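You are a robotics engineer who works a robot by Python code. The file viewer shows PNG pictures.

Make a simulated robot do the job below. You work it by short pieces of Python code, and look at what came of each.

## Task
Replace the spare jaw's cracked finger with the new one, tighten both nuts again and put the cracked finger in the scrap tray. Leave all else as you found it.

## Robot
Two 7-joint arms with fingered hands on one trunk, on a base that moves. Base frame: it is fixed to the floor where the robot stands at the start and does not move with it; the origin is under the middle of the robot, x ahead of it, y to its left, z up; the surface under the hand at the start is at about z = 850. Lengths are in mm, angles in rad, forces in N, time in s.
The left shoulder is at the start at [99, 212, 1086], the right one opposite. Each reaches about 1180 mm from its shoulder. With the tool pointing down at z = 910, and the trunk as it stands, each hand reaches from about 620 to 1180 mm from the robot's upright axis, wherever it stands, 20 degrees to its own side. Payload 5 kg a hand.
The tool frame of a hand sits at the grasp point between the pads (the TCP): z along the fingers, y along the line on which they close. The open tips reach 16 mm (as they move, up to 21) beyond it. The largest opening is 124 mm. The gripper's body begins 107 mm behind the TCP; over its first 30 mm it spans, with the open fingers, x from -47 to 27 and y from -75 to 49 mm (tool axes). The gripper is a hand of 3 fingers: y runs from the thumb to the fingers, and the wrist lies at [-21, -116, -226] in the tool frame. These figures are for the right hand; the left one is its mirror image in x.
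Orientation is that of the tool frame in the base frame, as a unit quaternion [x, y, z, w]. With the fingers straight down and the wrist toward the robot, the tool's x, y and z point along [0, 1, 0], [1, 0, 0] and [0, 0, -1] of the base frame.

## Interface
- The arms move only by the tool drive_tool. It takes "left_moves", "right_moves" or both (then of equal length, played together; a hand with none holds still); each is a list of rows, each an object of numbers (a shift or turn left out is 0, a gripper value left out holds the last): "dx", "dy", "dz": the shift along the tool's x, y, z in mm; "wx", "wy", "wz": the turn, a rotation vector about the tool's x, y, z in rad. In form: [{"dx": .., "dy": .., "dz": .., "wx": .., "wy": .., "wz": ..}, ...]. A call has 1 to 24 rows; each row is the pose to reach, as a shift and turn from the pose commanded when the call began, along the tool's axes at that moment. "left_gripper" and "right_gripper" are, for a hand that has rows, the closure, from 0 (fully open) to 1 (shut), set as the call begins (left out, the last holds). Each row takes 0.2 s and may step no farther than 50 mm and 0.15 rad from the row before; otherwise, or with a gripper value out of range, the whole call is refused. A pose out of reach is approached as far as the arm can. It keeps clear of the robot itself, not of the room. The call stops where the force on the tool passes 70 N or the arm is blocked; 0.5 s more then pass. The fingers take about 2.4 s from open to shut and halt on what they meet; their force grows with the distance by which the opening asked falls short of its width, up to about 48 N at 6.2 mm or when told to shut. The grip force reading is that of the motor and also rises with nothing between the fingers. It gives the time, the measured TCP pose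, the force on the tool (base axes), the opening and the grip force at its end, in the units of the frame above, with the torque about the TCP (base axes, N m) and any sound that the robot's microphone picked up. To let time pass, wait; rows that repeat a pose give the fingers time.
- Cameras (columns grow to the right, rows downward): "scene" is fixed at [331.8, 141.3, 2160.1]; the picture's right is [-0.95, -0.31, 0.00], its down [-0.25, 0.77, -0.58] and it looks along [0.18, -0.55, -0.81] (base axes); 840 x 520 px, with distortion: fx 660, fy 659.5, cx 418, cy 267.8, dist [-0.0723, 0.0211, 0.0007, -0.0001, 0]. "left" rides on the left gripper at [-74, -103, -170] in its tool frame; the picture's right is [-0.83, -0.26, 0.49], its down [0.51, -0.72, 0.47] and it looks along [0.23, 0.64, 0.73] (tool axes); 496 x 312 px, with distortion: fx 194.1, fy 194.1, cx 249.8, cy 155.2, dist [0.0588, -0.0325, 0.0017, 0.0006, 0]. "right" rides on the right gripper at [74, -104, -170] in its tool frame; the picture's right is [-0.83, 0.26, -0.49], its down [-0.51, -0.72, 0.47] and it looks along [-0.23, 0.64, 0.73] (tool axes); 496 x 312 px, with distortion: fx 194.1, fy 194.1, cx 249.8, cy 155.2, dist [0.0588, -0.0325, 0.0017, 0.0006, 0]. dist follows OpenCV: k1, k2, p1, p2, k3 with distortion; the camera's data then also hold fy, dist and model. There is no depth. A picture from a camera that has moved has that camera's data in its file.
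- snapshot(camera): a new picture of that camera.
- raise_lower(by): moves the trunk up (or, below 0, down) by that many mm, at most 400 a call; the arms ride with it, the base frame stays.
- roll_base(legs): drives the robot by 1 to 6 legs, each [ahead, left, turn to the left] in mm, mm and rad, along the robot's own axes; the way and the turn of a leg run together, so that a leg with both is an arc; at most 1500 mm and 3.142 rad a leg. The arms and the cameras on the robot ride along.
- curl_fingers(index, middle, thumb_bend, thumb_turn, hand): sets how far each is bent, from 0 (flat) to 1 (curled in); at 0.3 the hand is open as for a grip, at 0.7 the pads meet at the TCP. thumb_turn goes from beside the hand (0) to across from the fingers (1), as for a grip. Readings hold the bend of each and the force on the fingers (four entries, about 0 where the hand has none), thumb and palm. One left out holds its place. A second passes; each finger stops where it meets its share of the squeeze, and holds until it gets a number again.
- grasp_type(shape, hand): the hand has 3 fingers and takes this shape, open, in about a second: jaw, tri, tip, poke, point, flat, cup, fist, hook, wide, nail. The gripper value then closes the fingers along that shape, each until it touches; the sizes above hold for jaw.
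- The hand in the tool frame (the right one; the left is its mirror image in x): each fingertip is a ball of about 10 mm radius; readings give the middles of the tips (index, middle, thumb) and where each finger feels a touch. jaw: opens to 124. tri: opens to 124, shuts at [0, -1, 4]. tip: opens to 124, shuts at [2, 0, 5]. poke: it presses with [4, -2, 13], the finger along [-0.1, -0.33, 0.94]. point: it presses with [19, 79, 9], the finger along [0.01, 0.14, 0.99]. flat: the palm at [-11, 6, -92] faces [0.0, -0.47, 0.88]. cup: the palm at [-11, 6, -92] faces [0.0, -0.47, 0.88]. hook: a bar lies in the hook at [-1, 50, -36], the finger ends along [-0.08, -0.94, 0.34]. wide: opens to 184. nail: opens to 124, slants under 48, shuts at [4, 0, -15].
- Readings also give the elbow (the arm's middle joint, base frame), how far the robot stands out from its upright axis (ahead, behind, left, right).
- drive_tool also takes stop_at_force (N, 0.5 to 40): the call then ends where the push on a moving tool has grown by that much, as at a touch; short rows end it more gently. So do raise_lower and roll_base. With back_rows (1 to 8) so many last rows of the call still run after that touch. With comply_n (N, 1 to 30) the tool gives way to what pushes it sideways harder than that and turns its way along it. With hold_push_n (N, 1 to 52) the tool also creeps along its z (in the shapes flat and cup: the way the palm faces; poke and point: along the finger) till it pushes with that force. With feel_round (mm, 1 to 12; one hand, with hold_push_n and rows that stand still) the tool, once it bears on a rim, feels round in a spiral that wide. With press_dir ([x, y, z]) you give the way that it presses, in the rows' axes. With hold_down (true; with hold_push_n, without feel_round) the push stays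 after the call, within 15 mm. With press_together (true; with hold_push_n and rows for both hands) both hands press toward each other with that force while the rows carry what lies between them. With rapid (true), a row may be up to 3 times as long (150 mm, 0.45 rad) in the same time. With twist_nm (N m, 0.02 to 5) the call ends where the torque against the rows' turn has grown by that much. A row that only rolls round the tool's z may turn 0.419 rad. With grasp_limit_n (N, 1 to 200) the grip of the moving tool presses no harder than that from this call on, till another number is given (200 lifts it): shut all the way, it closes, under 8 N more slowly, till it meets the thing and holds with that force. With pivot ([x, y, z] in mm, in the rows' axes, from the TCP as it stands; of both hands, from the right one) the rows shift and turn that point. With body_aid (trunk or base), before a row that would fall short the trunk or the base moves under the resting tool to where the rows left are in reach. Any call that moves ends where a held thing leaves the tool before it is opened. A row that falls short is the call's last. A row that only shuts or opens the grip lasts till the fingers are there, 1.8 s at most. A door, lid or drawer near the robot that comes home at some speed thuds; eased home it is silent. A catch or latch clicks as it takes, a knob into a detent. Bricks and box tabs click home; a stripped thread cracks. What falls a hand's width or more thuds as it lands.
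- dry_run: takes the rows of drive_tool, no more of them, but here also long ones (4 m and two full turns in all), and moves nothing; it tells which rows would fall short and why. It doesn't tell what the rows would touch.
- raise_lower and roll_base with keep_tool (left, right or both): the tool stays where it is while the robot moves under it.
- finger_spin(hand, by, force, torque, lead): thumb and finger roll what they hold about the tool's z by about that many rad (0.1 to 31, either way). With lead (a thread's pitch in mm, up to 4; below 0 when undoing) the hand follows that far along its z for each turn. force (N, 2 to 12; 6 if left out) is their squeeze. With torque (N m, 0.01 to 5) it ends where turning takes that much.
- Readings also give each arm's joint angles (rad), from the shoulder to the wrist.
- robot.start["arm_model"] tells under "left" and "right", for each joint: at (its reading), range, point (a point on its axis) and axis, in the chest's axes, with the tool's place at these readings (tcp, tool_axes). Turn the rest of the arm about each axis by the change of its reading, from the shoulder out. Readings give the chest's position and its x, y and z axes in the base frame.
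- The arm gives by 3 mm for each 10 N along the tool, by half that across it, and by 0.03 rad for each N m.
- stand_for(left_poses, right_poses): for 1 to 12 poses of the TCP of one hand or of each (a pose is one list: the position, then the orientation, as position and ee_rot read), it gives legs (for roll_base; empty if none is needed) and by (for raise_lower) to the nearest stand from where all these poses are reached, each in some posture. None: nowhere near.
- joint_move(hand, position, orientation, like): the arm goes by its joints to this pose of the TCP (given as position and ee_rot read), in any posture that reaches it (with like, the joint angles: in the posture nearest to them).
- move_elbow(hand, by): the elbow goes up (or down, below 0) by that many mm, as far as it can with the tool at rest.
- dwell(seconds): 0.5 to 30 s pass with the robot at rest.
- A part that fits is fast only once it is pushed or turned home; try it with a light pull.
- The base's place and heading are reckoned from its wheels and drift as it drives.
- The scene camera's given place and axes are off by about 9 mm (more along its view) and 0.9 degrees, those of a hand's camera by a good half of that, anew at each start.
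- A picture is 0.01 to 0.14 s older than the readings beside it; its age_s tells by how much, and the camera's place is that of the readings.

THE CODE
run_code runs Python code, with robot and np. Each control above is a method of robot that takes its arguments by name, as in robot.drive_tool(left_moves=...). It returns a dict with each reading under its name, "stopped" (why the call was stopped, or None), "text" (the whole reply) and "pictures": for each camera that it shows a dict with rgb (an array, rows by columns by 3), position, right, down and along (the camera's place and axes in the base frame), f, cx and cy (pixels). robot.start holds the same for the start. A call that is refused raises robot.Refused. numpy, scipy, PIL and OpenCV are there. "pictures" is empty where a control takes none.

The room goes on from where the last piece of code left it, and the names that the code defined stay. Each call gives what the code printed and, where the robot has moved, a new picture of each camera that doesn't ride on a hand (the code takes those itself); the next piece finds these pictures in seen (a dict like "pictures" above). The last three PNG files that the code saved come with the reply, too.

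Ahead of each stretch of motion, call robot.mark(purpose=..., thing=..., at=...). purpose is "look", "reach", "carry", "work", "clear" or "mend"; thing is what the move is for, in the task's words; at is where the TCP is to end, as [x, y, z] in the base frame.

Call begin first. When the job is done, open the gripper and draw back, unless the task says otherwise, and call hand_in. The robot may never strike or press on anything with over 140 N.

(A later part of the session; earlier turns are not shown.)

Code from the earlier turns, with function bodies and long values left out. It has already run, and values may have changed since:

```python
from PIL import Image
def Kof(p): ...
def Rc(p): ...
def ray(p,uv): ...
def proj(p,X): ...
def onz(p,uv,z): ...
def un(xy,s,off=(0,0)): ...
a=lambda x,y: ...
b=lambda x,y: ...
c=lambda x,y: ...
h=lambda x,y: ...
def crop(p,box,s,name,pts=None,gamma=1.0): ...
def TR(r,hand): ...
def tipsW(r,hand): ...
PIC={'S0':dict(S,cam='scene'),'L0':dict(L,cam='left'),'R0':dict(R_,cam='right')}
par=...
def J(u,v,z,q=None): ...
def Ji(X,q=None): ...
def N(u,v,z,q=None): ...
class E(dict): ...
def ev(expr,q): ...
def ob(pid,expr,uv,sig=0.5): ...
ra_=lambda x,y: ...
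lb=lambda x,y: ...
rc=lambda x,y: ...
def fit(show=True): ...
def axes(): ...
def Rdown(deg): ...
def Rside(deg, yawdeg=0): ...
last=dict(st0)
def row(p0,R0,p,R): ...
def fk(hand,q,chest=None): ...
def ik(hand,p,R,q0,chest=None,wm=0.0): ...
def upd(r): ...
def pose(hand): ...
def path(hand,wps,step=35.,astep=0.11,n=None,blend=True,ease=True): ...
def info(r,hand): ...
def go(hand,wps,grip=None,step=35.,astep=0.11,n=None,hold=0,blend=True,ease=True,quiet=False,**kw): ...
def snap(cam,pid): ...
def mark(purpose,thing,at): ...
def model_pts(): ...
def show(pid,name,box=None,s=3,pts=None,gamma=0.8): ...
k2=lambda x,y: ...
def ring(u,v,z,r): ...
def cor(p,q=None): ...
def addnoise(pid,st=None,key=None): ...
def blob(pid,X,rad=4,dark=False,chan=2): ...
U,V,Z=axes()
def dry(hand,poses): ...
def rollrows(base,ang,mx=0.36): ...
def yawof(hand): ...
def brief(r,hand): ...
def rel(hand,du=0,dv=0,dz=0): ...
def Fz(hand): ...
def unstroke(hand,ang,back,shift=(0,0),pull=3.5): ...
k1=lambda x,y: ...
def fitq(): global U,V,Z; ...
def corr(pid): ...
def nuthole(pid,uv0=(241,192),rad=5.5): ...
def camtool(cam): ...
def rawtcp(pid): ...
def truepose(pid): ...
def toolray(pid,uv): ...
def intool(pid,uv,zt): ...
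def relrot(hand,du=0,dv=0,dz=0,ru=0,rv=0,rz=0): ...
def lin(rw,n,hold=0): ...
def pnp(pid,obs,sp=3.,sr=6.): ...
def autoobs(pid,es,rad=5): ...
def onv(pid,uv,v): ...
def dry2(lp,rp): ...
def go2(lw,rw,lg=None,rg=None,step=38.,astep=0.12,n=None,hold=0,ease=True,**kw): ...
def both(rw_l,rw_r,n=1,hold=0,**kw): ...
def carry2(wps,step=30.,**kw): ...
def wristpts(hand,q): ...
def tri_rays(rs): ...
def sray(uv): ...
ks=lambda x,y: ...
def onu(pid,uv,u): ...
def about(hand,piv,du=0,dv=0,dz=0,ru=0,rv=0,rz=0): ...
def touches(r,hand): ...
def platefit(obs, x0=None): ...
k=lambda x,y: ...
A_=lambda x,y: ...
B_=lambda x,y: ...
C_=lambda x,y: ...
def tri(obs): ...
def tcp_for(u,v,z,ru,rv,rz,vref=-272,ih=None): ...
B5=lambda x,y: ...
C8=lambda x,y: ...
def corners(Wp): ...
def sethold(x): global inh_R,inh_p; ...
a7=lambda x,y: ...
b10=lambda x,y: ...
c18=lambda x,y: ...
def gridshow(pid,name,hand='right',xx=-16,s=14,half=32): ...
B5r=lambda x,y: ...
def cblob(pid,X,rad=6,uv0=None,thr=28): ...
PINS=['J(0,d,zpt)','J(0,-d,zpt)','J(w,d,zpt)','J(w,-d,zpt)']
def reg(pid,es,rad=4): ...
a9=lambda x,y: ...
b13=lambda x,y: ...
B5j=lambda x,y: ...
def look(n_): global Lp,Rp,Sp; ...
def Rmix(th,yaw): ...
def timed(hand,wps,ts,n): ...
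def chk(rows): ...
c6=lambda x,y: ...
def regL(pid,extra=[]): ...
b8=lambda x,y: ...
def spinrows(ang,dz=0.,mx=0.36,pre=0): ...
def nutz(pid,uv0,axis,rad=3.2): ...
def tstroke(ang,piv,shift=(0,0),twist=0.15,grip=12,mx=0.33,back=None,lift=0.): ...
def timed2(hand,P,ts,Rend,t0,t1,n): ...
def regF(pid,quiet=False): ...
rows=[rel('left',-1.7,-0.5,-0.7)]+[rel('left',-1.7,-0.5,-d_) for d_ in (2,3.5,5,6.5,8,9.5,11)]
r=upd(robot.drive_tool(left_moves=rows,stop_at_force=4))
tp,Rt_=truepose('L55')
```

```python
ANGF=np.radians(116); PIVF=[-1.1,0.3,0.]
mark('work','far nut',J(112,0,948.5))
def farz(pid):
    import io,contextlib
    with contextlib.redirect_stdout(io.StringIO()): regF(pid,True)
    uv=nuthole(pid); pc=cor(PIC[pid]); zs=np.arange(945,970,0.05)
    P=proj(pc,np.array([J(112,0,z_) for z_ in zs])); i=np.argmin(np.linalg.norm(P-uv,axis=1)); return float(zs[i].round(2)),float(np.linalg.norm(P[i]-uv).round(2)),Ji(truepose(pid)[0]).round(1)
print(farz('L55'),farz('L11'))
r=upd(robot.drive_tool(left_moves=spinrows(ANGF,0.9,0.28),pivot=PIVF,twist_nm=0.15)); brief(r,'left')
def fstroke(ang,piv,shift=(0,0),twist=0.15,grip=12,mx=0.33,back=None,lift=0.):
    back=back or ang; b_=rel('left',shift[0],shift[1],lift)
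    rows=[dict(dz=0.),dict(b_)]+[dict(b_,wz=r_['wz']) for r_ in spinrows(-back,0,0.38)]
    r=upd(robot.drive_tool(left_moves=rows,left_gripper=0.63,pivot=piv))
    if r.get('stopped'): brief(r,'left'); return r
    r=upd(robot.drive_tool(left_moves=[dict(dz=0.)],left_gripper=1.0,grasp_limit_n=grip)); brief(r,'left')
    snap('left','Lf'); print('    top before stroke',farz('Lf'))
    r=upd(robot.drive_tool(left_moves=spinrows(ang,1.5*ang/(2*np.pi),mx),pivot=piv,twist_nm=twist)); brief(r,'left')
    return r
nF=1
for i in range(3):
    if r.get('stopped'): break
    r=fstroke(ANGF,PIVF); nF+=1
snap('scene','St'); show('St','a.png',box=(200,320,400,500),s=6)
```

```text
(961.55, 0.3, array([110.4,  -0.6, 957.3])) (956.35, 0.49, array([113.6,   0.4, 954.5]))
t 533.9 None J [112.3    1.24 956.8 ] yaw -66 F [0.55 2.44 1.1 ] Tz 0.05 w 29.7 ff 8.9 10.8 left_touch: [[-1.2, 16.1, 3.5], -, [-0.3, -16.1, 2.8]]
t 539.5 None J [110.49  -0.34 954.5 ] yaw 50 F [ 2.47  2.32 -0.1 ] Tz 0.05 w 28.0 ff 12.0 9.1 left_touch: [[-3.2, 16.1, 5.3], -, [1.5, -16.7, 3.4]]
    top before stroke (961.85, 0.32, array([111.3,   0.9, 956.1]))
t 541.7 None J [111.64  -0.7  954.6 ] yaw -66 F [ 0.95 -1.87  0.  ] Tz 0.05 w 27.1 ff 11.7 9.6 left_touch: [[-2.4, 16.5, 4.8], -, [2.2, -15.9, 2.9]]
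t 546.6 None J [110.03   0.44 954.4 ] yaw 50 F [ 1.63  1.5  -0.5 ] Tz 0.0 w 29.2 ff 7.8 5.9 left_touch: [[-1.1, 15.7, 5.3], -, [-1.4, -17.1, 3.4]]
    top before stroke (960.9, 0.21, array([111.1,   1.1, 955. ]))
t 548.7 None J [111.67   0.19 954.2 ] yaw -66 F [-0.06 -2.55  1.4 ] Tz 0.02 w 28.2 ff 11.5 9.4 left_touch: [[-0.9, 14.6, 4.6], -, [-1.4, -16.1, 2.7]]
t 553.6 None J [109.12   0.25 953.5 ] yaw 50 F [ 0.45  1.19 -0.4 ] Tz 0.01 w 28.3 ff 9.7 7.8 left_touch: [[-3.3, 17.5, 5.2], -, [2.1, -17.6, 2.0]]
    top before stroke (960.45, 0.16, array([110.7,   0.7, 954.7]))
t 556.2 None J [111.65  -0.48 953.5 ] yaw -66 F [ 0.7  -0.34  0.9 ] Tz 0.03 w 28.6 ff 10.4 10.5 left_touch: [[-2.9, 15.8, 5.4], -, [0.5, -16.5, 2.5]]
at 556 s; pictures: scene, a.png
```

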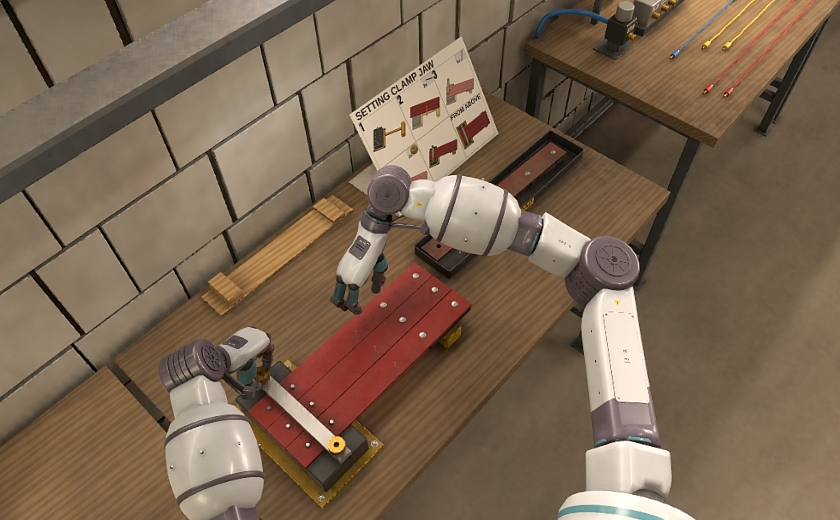

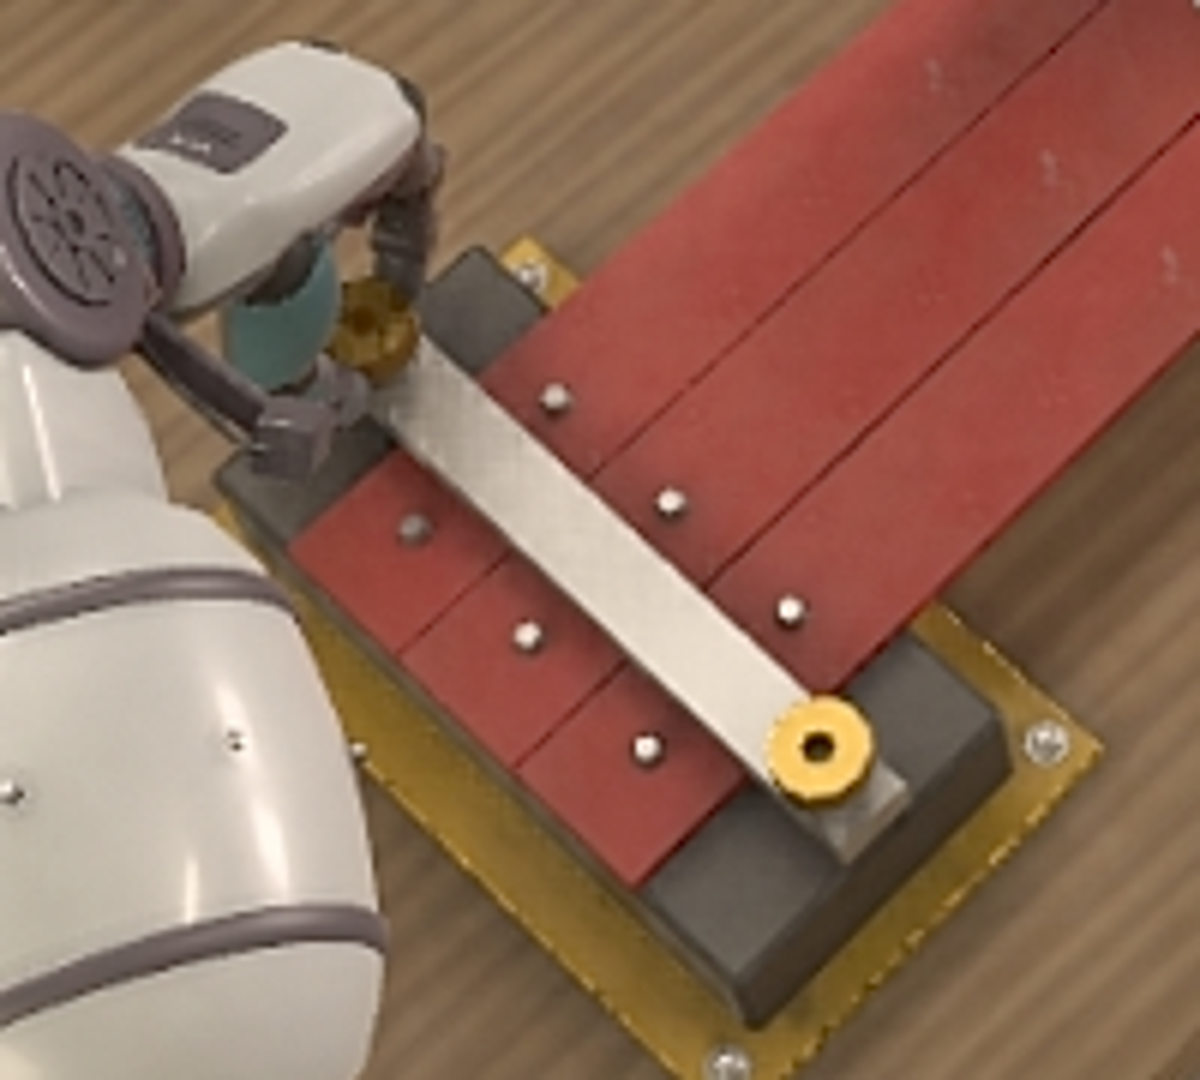

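```python
for i in range(10):
    r=fstroke(ANGF,PIVF,lift=0.4 if i==0 else 0.); nF+=1
    if r.get('stopped'): break
print('strokes',nF,'turns',nF*116/360)
snap('scene','St'); show('St','a.png',box=(200,320,400,500),s=6); show('Lf','b.png',box=(180,140,360,312),s=6)
```

```text
t 561.4 None J [110.29   0.34 954.7 ] yaw 50 F [1.56 3.11 0.1 ] Tz -0.04 w 25.9 ff 12.1 10.0 left_touch: [[0.3, 17.1, 5.8], -, [-2.3, -17.0, 3.5]]
    top before stroke (960.0, 0.24, array([110.7,   0.5, 955.4]))
t 563.5 None J [111.19   1.51 955.  ] yaw -66 F [-0.54  0.96  1.5 ] Tz 0.03 w 25.2 ff 11.2 10.7 left_touch: [[-1.0, 15.9, 5.5], -, [-2.3, -16.8, 4.2]]
t 568.8 None J [110.08   0.57 953.8 ] yaw 50 F [ 0.22 -0.01  0.  ] Tz 0.03 w 28.3 ff 10.8 10.7 left_touch: [[-1.6, 17.4, 4.5], -, [1.1, -14.7, 2.9]]
    top before stroke (959.7, 0.36, array([110.6,  -0.1, 955.2]))
t 571.0 None J [112.15   2.05 954.1 ] yaw -66 F [0.2  1.51 0.3 ] Tz 0.04 w 25.7 ff 11.1 11.7 left_touch: [[-2.4, 16.8, 5.1], -, [1.2, -14.4, 4.9]]
t 576.5 None J [111.07   1.79 954.  ] yaw 50 F [ 1.76  2.43 -0.2 ] Tz -0.04 w 26.8 ff 13.2 10.2 left_touch: [[-1.0, 17.6, 5.7], -, [-1.9, -17.9, 3.4]]
    top before stroke (958.85, 0.25, array([110.6,   1.1, 954.3]))
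t 578.6 None J [111.3    1.01 953.3 ] yaw -66 F [0.94 0.1  1.8 ] Tz -0.01 w 23.3 ff 11.7 11.4 left_touch: [[0.2, 16.2, 5.3], -, [-1.6, -17.1, 3.8]]
t 583.8 None J [110.13   0.7  953.8 ] yaw 50 F [-0.54 -0.02  0.4 ] Tz 0.05 w 29.6 ff 8.9 9.1 left_touch: [[-2.9, 17.4, 5.3], -, [0.4, -15.5, 2.9]]
    top before stroke (958.7, 0.24, array([110.4,   0. , 953.8]))
t 585.9 None J [111.93   1.08 953.3 ] yaw -66 F [0.31 1.02 0.2 ] Tz 0.05 w 28.8 ff 8.7 11.0 left_touch: [[-2.7, 16.4, 4.0], -, [1.4, -15.5, 3.9]]
t 590.6 None J [110.12   0.48 953.6 ] yaw 50 F [0.   1.21 0.7 ] Tz 0.01 w 30.7 ff 7.5 7.1 left_touch: [[-1.2, 17.7, 5.2], -, [-2.3, -16.4, 3.2]]
    top before stroke (958.1, 0.4, array([110.6,  -0.2, 953.6]))
t 592.7 None J [111.01   1.43 952.  ] yaw -66 F [-1.95  0.44  1.8 ] Tz 0.05 w 27.0 ff 10.1 11.1 left_touch: [[-2.2, 17.6, 5.2], -, [-2.4, -14.3, 3.1]]
t 598.1 None J [110.83   1.57 952.6 ] yaw 50 F [2.32 0.93 0.1 ] Tz 0.04 w 27.9 ff 11.0 9.2 left_touch: [[-2.3, 17.0, 5.3], -, [2.9, -16.9, 2.8]]
    top before stroke (957.85, 0.63, array([111.3,  -0.1, 953.8]))
t 601.3 None J [111.21  -1.22 951.7 ] yaw -66 F [ 0.09 -1.17  1.  ] Tz 0.05 w 26.4 ff 11.0 10.1 left_touch: [[-2.8, 15.3, 5.7], -, [0.3, -16.1, 2.5]]
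t 606.2 None J [110.     0.75 951.7 ] yaw 50 F [1.66 2.17 0.4 ] Tz -0.04 w 26.6 ff 12.3 10.0 left_touch: [[-2.2, 17.3, 5.2], -, [-0.9, -17.4, 3.6]]
    top before stroke (957.35, 0.43, array([111.3,   0.6, 953.3]))
t 608.4 None J [111.62   0.06 952.4 ] yaw -66 F [-1.28 -0.57  1.  ] Tz 0.04 w 24.6 ff 11.0 11.0 left_touch: [[-1.8, 14.9, 4.5], -, [-1.7, -17.2, 3.9]]
t 613.8 None J [111.93   2.06 950.2 ] yaw 50 F [2.33 2.14 0.1 ] Tz 0.05 w 25.2 ff 11.3 8.7 left_touch: [[-3.0, 16.2, 5.1], -, [1.0, -17.2, 4.3]]
    top before stroke (956.75, 0.34, array([111.8,   0.7, 951.2]))
t 615.9 None J [111.31  -0.96 951.1 ] yaw -66 F [-0.91 -0.41  2.6 ] Tz 0.04 w 24.0 ff 11.8 11.7 left_touch: [[-2.0, 14.8, 5.8], -, [0.8, -16.8, 2.4]]
t 621.8 None J [110.2   0.3 949.4] yaw 50 F [1.01 0.67 0.8 ] Tz -0.05 w 29.3 ff 10.8 9.0 left_touch: [[2.0, 17.4, 5.5], -, [-1.1, -16.5, 3.9]]
    top before stroke (956.1, 0.49, array([111.4,  -0.3, 951.8]))
t 624.1 None J [110.46  -0.02 950.3 ] yaw -66 F [-0.72  1.1   0.9 ] Tz 0.04 w 28.4 ff 9.1 10.7 left_touch: [[-1.1, 15.9, 5.4], -, [-2.4, -16.7, 3.5]]
t 629.2 None J [110.05  -0.1  950.8 ] yaw 50 F [1.69 0.87 0.2 ] Tz 0.02 w 29.6 ff 12.0 10.1 left_touch: [[-3.4, 16.7, 5.2], -, [0.7, -16.7, 2.8]]
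    top before stroke (955.6, 0.33, array([110.9,  -0.7, 951.3]))
t 631.4 None J [110.46   0.2  949.8 ] yaw -66 F [-0.25  0.55 -0.6 ] Tz 0.02 w 26.9 ff 10.3 11.8 left_touch: [[-3.0, 15.7, 4.9], -, [0.3, -16.2, 2.8]]
strokes 14 turns 4.511111111111111
at 631 s; pictures: scene, a.png, b.png
```

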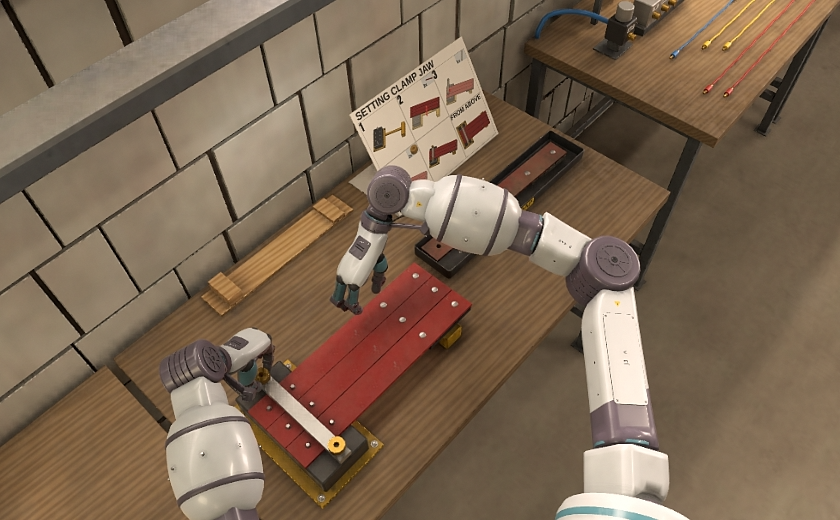

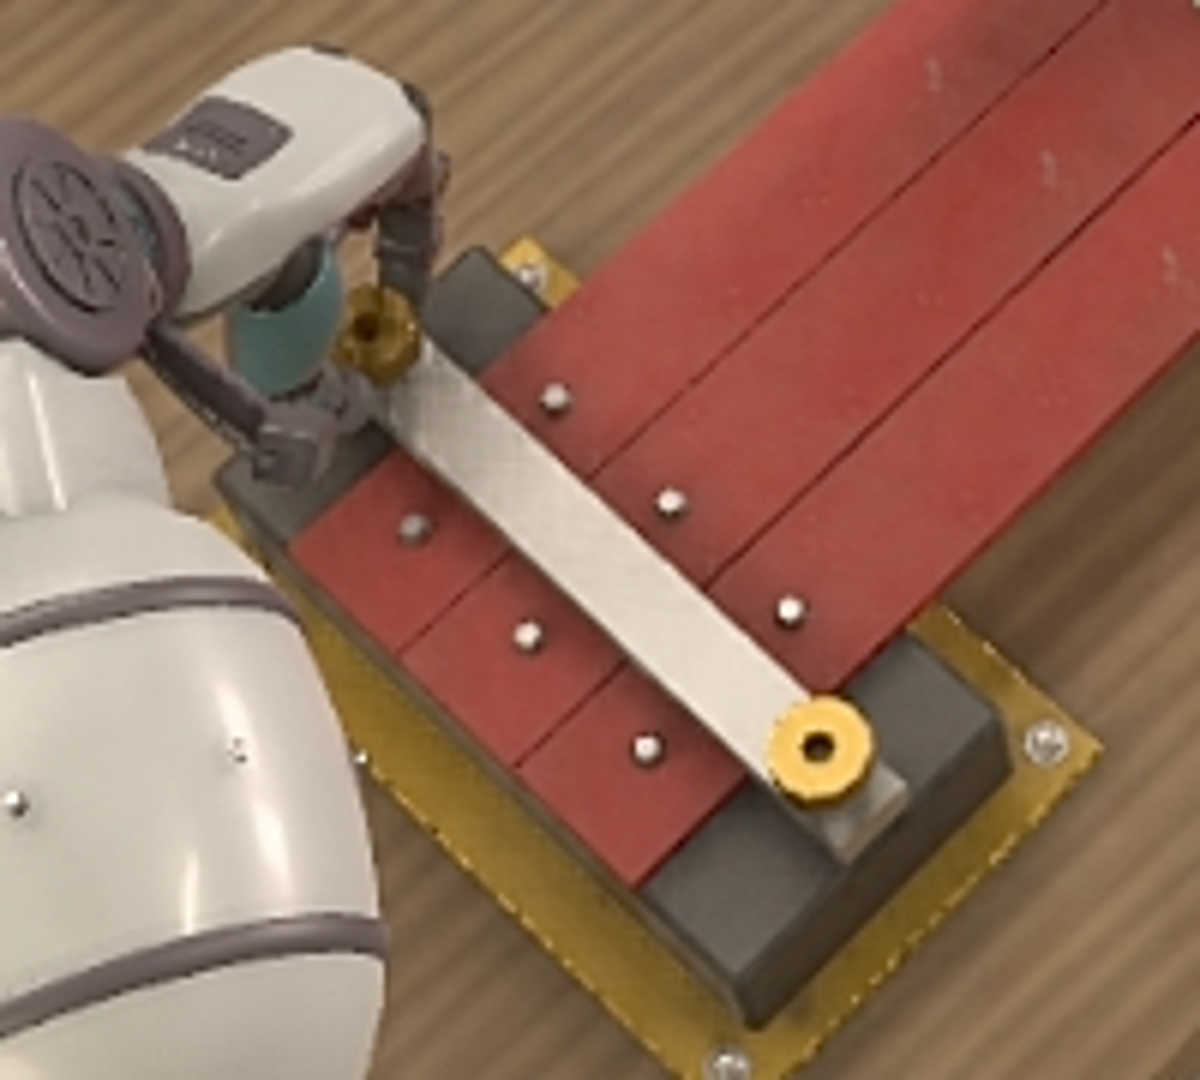

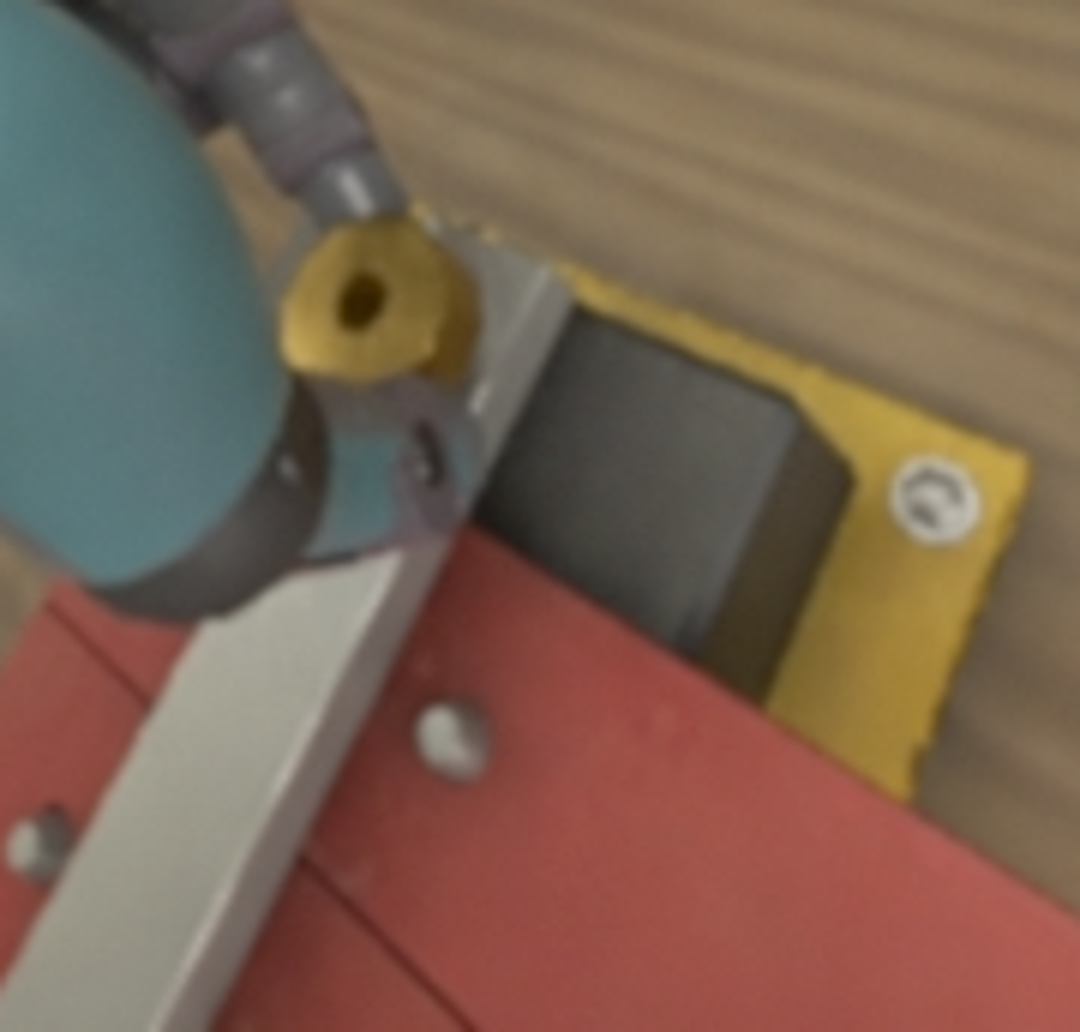

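```python
for i in range(3):
    r=fstroke(ANGF,PIVF,lift=0.4,twist=0.12,grip=20,mx=0.17); nF+=1
    if r.get('stopped'): break
print('strokes',nF); info(r,'left'); print(r['text'].split('\n')[0])
snap('scene','St'); show('St','a.png',box=(200,320,400,500),s=6); show('Lf','b.png',box=(180,140,360,312),s=6)
```

```text
t 637.8 None J [112.01  -0.31 950.1 ] yaw 50 F [ 0.41  1.28 -0.7 ] Tz -0.04 w 28.0 ff 7.4 7.2 left_touch: [[0.3, 17.0, 5.5], -, [-1.4, -15.6, 4.0]]
    top before stroke (955.0, 0.31, array([111.2,  -0.5, 950. ]))
t 640.9 None J [112.22  -0.77 950.8 ] yaw -66 F [-4.88  2.08 -9.2 ] Tz -0.01 w 28.0 ff 15.0 18.6 left_touch: [[-0.4, 14.8, 5.1], -, [0.0, -16.3, 3.9]]
t 647.3 None J [108.38   0.69 949.8 ] yaw 50 F [0.32 1.24 0.2 ] Tz 0.05 w 29.0 ff 12.3 12.0 left_touch: [[-2.5, 18.1, 5.6], -, [0.7, -15.7, 2.7]]
    top before stroke (954.45, 0.27, array([109.8,  -0.2, 950.7]))
t 650.4 None J [112.53  -0.74 949.8 ] yaw -66 F [1.23 4.83 0.2 ] Tz 0.1 w 27.2 ff 16.7 19.2 left_touch: [[-3.2, 16.2, 4.4], -, [0.1, -17.0, 3.3]]
t 657.2 None J [109.91   0.94 949.1 ] yaw 50 F [ 0.35 -0.28  0.5 ] Tz -0.03 w 28.9 ff 16.2 16.7 left_touch: [[0.4, 17.2, 5.0], -, [-1.3, -15.6, 2.5]]
    top before stroke (954.45, 0.25, array([110.6,  -0.6, 949.8]))
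t 659.7 stopped in row 7 (left hand): the torque grew by the amount asked; the commanded pose is now the measured one J [109.49   0.42 950.1 ] yaw 2 F [-0.35 -1.91 -1.  ] Tz 0.06 w 27.5 ff 16.7 17.8 left_touch: [[0.0, 17.6, 5.0], -, [-3.2, -15.1, 2.9]]
strokes 17
left t 659.7 stop: stopped in row 7 (left hand): the torque grew by the amount asked; the commanded pose is now the measured one J [109.49   0.42 950.1 ] z_J [0.005, 0.008, -1.0] y_J [1.0, 0.027, 0.006]
   F [-0.35 -1.91 -1.  ] T [ 0.01 -0.08  0.06] w 27.5 g 20.1 bend [0.61, 1.0, 0.62, 1.0] ff [16.7, 0.0, 0.0, 0.0, 17.8, 0.1]
   tips [[-2.3, 23.0, 4.9], [12.6, -2.8, -70.7], [-1.7, -23.1, 3.9]] q [2.482, -0.096, -1.649, 1.147, 1.319, -1.168, 0.941] chest [91.9, 0.6, 1061.0]
   >> left_touch: [[0.0, 17.6, 5.0], -, [-3.2, -15.1, 2.9]]
   >> left joints allow a turn about the tool's z of: [1.396, -1.047]
   >> stopped in row 7 (left hand): the torque grew by the amount asked; the commanded pose is now the measured one
t: 659.7
at 660 s; pictures: scene, a.png, b.png
```

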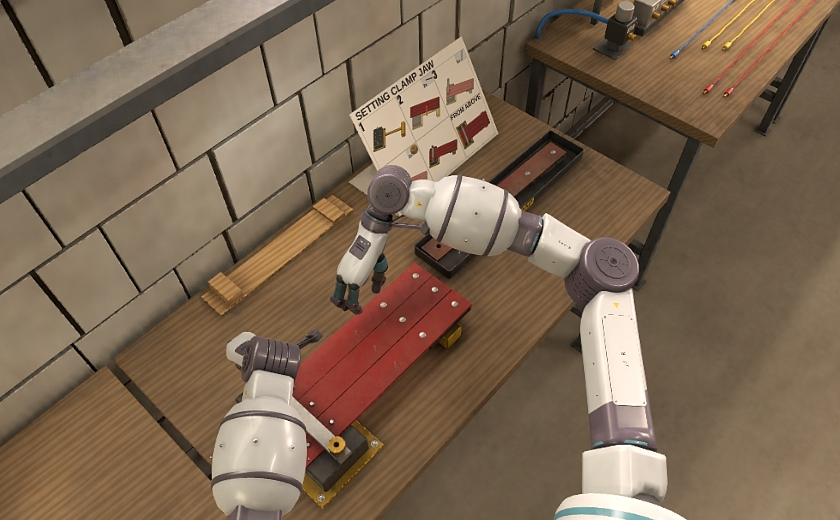

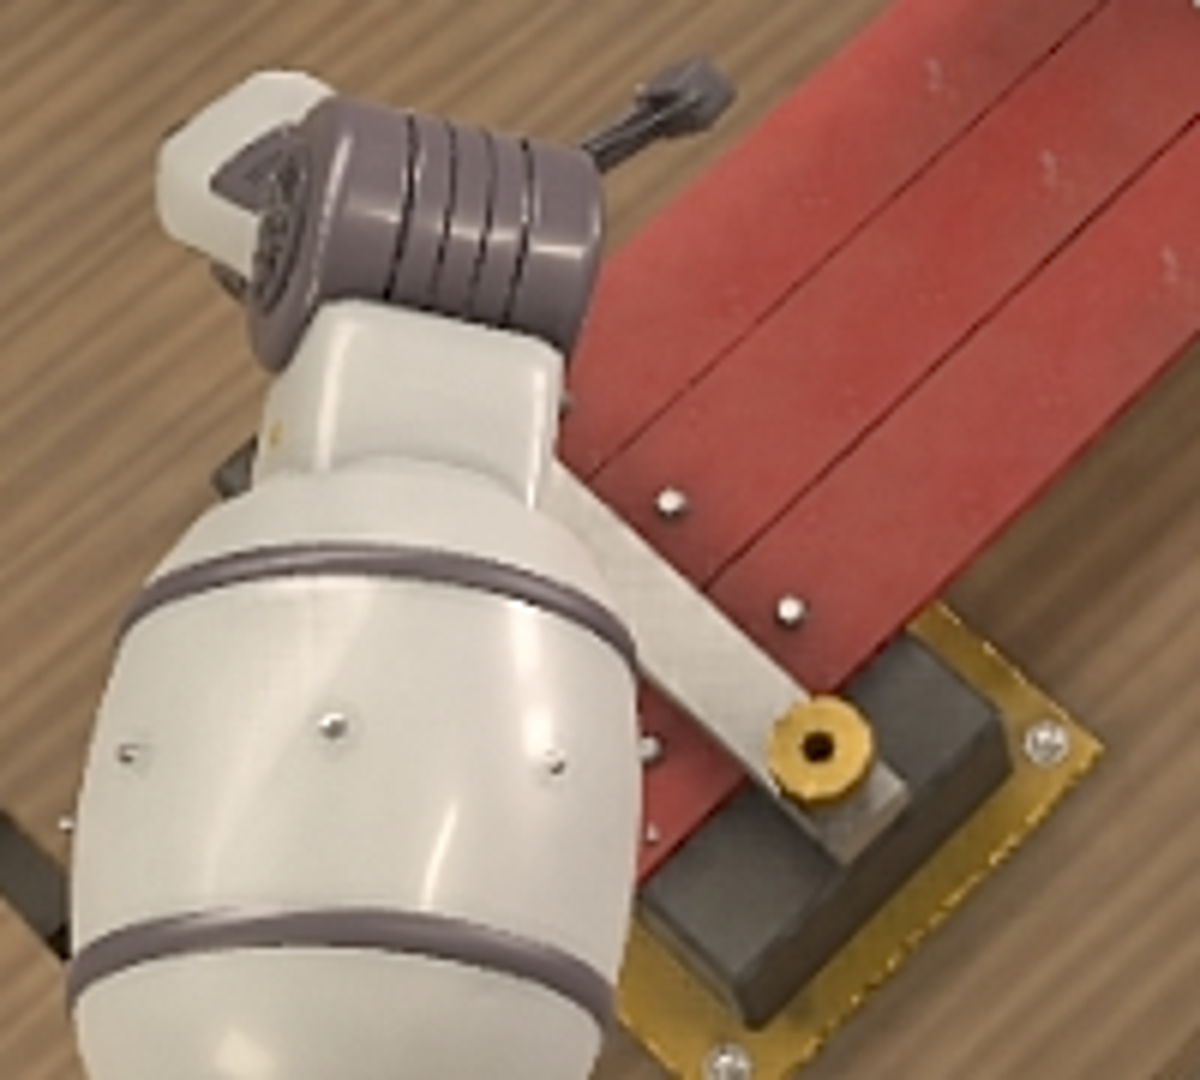

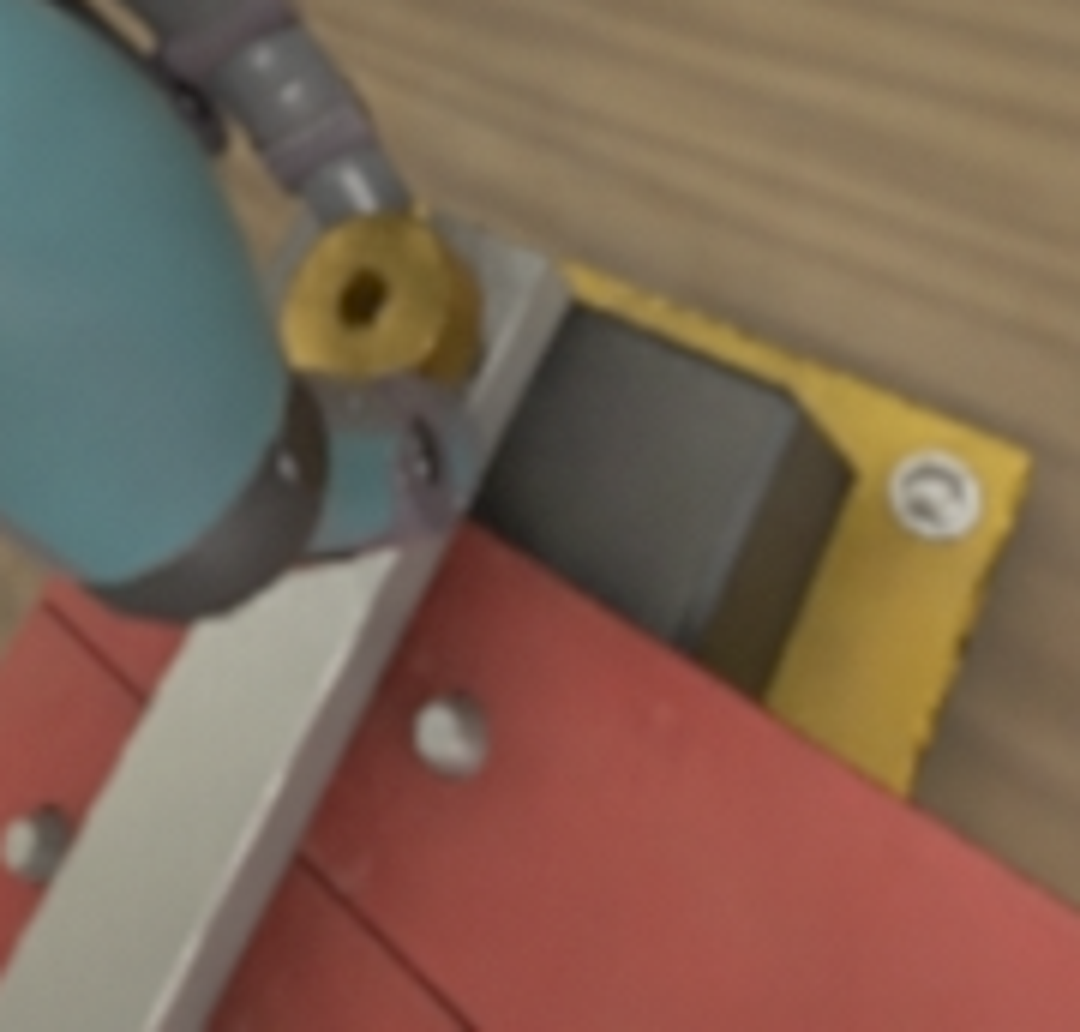

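```python
snap('left','Lg0')
y0=yawof('left')
rows=[dict(wz=0.04*(i+1)) for i in range(10)]
r=upd(robot.drive_tool(left_moves=rows,pivot=PIVF,twist_nm=0.25,left_gripper=1.0,grasp_limit_n=24)); info(r,'left'); print('turned',y0-yawof('left'))
snap('left','Lg1'); show('Lg0','a.png',box=(200,150,300,240),s=10); show('Lg1','b.png',box=(200,150,300,240),s=10)
```

```text
left t 662.7 stop: None J [109.78   0.99 950.1 ] z_J [0.007, 0.01, -1.0] y_J [0.934, -0.358, 0.003]
   F [-1.81 -0.6   1.2 ] T [ 0.01 -0.04  0.21] w 27.2 g 23.9 bend [0.61, 1.0, 0.62, 1.0] ff [19.9, 0.1, 0.0, 0.1, 20.4, 0.0]
   tips [[-2.3, 23.0, 4.9], [12.6, -2.8, -70.7], [-1.7, -23.1, 3.9]] q [2.407, -0.052, -1.555, 1.117, 1.449, -1.059, 0.447] chest [91.5, 0.6, 1062.3]
   >> left_touch: [[-1.4, 15.7, 4.6], -, [-1.7, -14.6, 3.0]]
   >> left joints allow a turn about the tool's z of: [1.047, -1.396]
turned 22.543413399896963
at 663 s; pictures: scene, a.png, b.png
```

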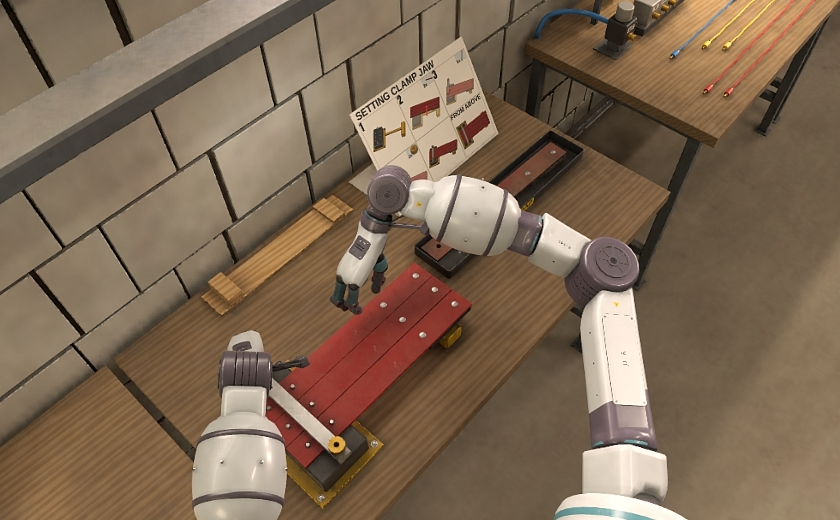

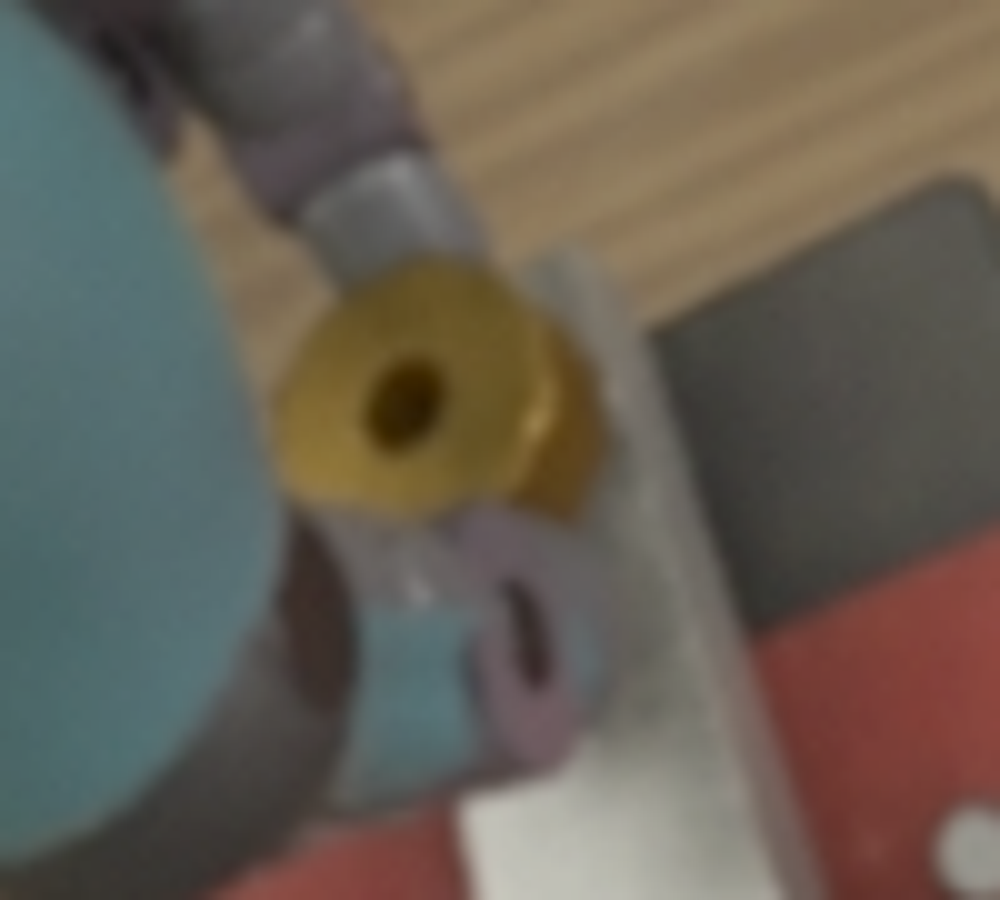

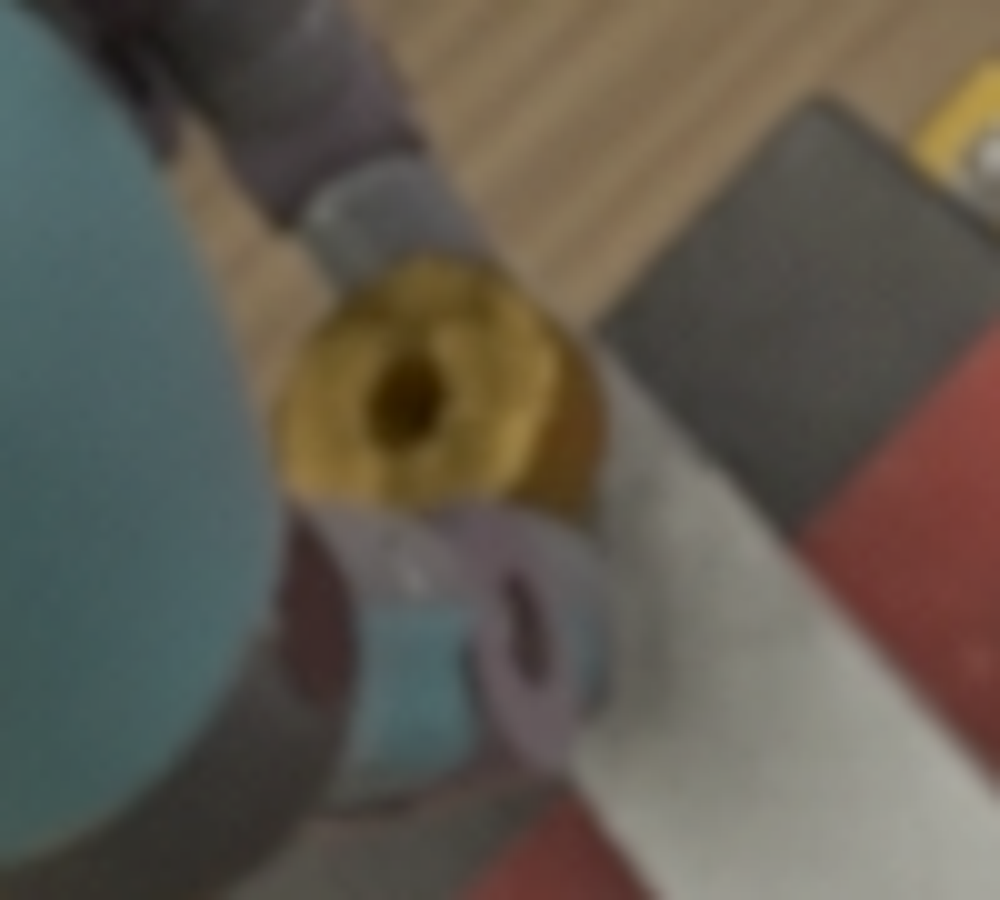

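```python
y0=yawof('left')
rows=[dict(wz=0.045*(i+1)) for i in range(8)]
r=upd(robot.drive_tool(left_moves=rows,pivot=PIVF,twist_nm=0.25)); info(r,'left'); print('turned',y0-yawof('left'))
snap('left','Lg2'); show('Lg2','a.png',box=(200,150,300,240),s=10)
```

```text
left t 664.7 stop: None J [111.45   1.19 949.6 ] z_J [0.004, 0.011, -1.0] y_J [0.749, -0.663, -0.004]
   F [0.3  0.79 0.  ] T [-0.02 -0.04  0.37] w 27.2 g 23.8 bend [0.61, 1.0, 0.62, 1.0] ff [21.4, 0.0, 0.0, 0.1, 22.4, 0.0]
   tips [[-2.3, 23.0, 4.9], [12.6, -2.8, -70.7], [-2.6, -21.7, 3.2]] q [2.353, -0.072, -1.449, 0.998, 1.644, -1.087, -0.08] chest [93.1, 1.1, 1058.3]
   >> left_touch: [[-2.4, 16.9, 4.8], -, [-0.6, -14.2, 2.7]]
   >> left joints allow a turn about the tool's z of: [0.698, -1.745]
turned 20.533096653276832
at 665 s; pictures: scene, a.png
```

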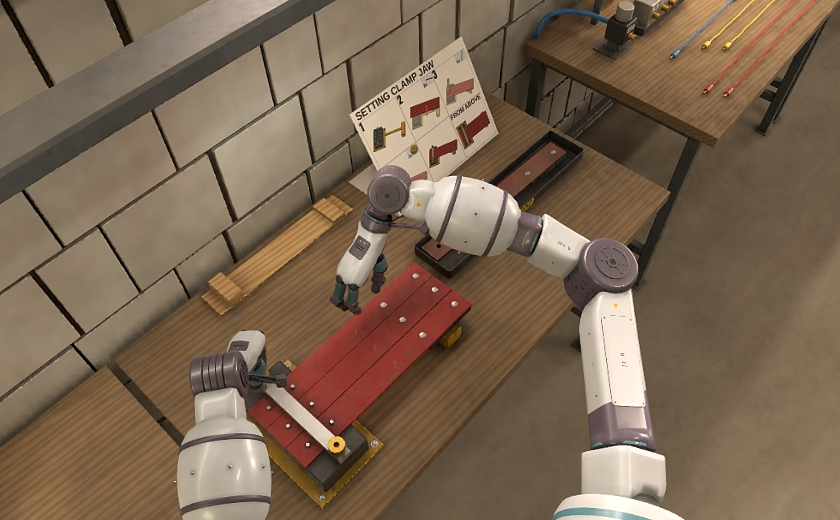

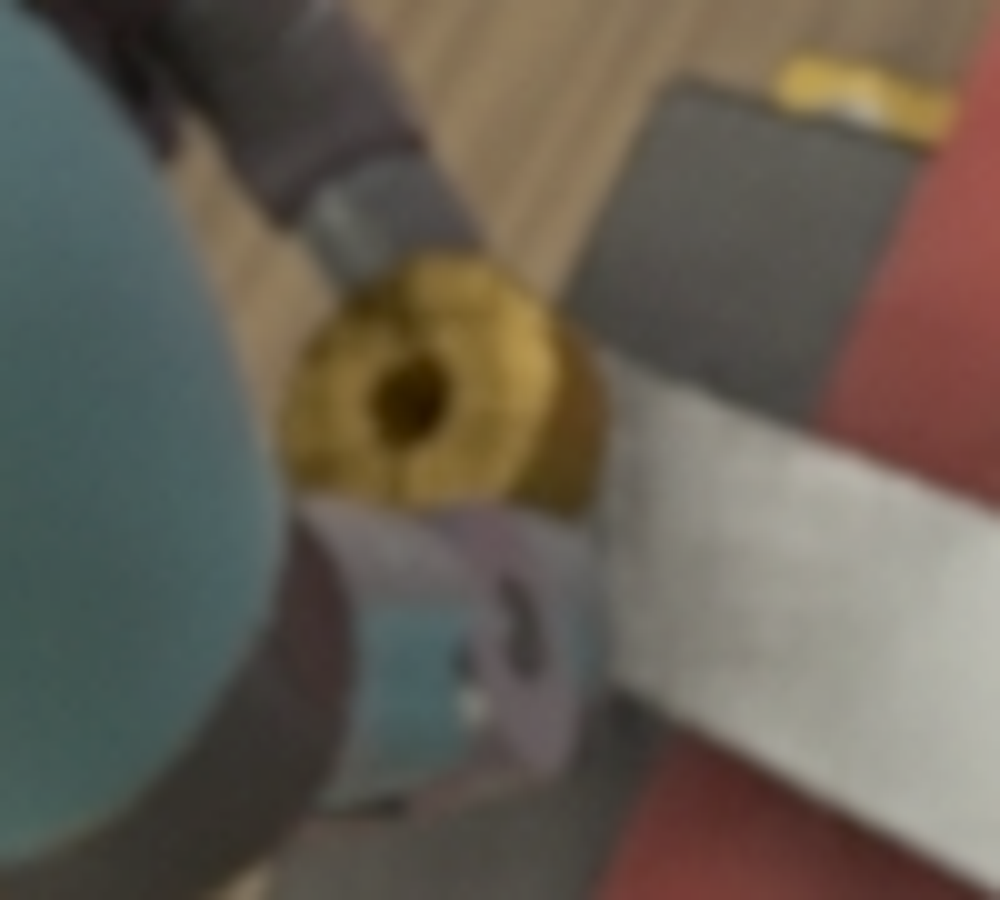

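```python
for pid in ('L3','L4','L5','L9','L10','L11'):
    st=PIC[pid]['st']; print(pid,st['t'],st['left_wrist_torque'],st['left_ft_force'],st['left_grasp_force'],st['left_finger forces'],st.get('stopped'))
import glob,linecache
src=[]
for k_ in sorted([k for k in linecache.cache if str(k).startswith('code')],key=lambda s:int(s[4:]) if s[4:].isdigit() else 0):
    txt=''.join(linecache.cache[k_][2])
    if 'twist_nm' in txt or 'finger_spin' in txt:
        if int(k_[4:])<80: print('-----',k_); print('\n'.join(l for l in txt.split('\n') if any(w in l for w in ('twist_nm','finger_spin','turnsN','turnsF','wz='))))
```

```text
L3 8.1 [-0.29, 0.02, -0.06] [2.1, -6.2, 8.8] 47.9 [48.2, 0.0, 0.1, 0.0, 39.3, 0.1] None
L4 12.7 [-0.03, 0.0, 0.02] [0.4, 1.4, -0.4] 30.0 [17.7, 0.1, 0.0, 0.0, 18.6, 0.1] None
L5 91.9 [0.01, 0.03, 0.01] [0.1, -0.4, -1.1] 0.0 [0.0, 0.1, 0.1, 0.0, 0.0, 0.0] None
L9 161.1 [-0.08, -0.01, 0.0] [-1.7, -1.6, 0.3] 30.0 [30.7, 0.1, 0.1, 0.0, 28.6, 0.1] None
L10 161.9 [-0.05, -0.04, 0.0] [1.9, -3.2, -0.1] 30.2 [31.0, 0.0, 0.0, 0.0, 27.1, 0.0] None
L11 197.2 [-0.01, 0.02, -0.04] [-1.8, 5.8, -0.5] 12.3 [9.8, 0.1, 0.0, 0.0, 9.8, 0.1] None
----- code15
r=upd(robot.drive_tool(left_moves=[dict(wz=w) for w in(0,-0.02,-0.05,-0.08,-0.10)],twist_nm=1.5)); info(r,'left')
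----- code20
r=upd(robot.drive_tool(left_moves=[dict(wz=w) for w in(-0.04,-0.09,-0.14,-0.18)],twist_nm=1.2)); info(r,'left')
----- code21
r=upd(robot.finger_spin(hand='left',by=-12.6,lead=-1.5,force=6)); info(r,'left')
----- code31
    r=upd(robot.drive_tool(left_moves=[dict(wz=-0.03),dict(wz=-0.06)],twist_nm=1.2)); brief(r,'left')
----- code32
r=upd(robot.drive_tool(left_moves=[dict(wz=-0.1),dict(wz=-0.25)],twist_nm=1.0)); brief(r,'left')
at 665 s; pictures: none, as the robot has not moved
```

```python
snap('scene','St')
def cardview(pid,name):
    Sx=cor(PIC['S6']); 
    return
ims=[PIC[p_]['rgb'].astype(float) for p_ in ('S6','S13','S40','S41','S42','S7','S8','S9','S10')]
avg=np.mean(ims,0).astype(np.uint8); Image.fromarray(avg).crop((340,30,510,220)).resize((170*7,190*7),Image.LANCZOS).save('a.png')
for pid in PIC:
    p=PIC[pid]
    if p['cam']=='scene': continue
    X=J(300,-640,900); d=X-p['position']; 
    if d@p['along']>0:
        uv=proj(cor(p),X)[0]
        if 0<uv[0]<496 and 0<uv[1]<312 and np.linalg.norm(d)<560: print(pid,np.linalg.norm(d).round(),uv.round())
```

```text
R35 274.0 [139.  29.]
R36 274.0 [134.  25.]
at 665 s; pictures: a.png
```

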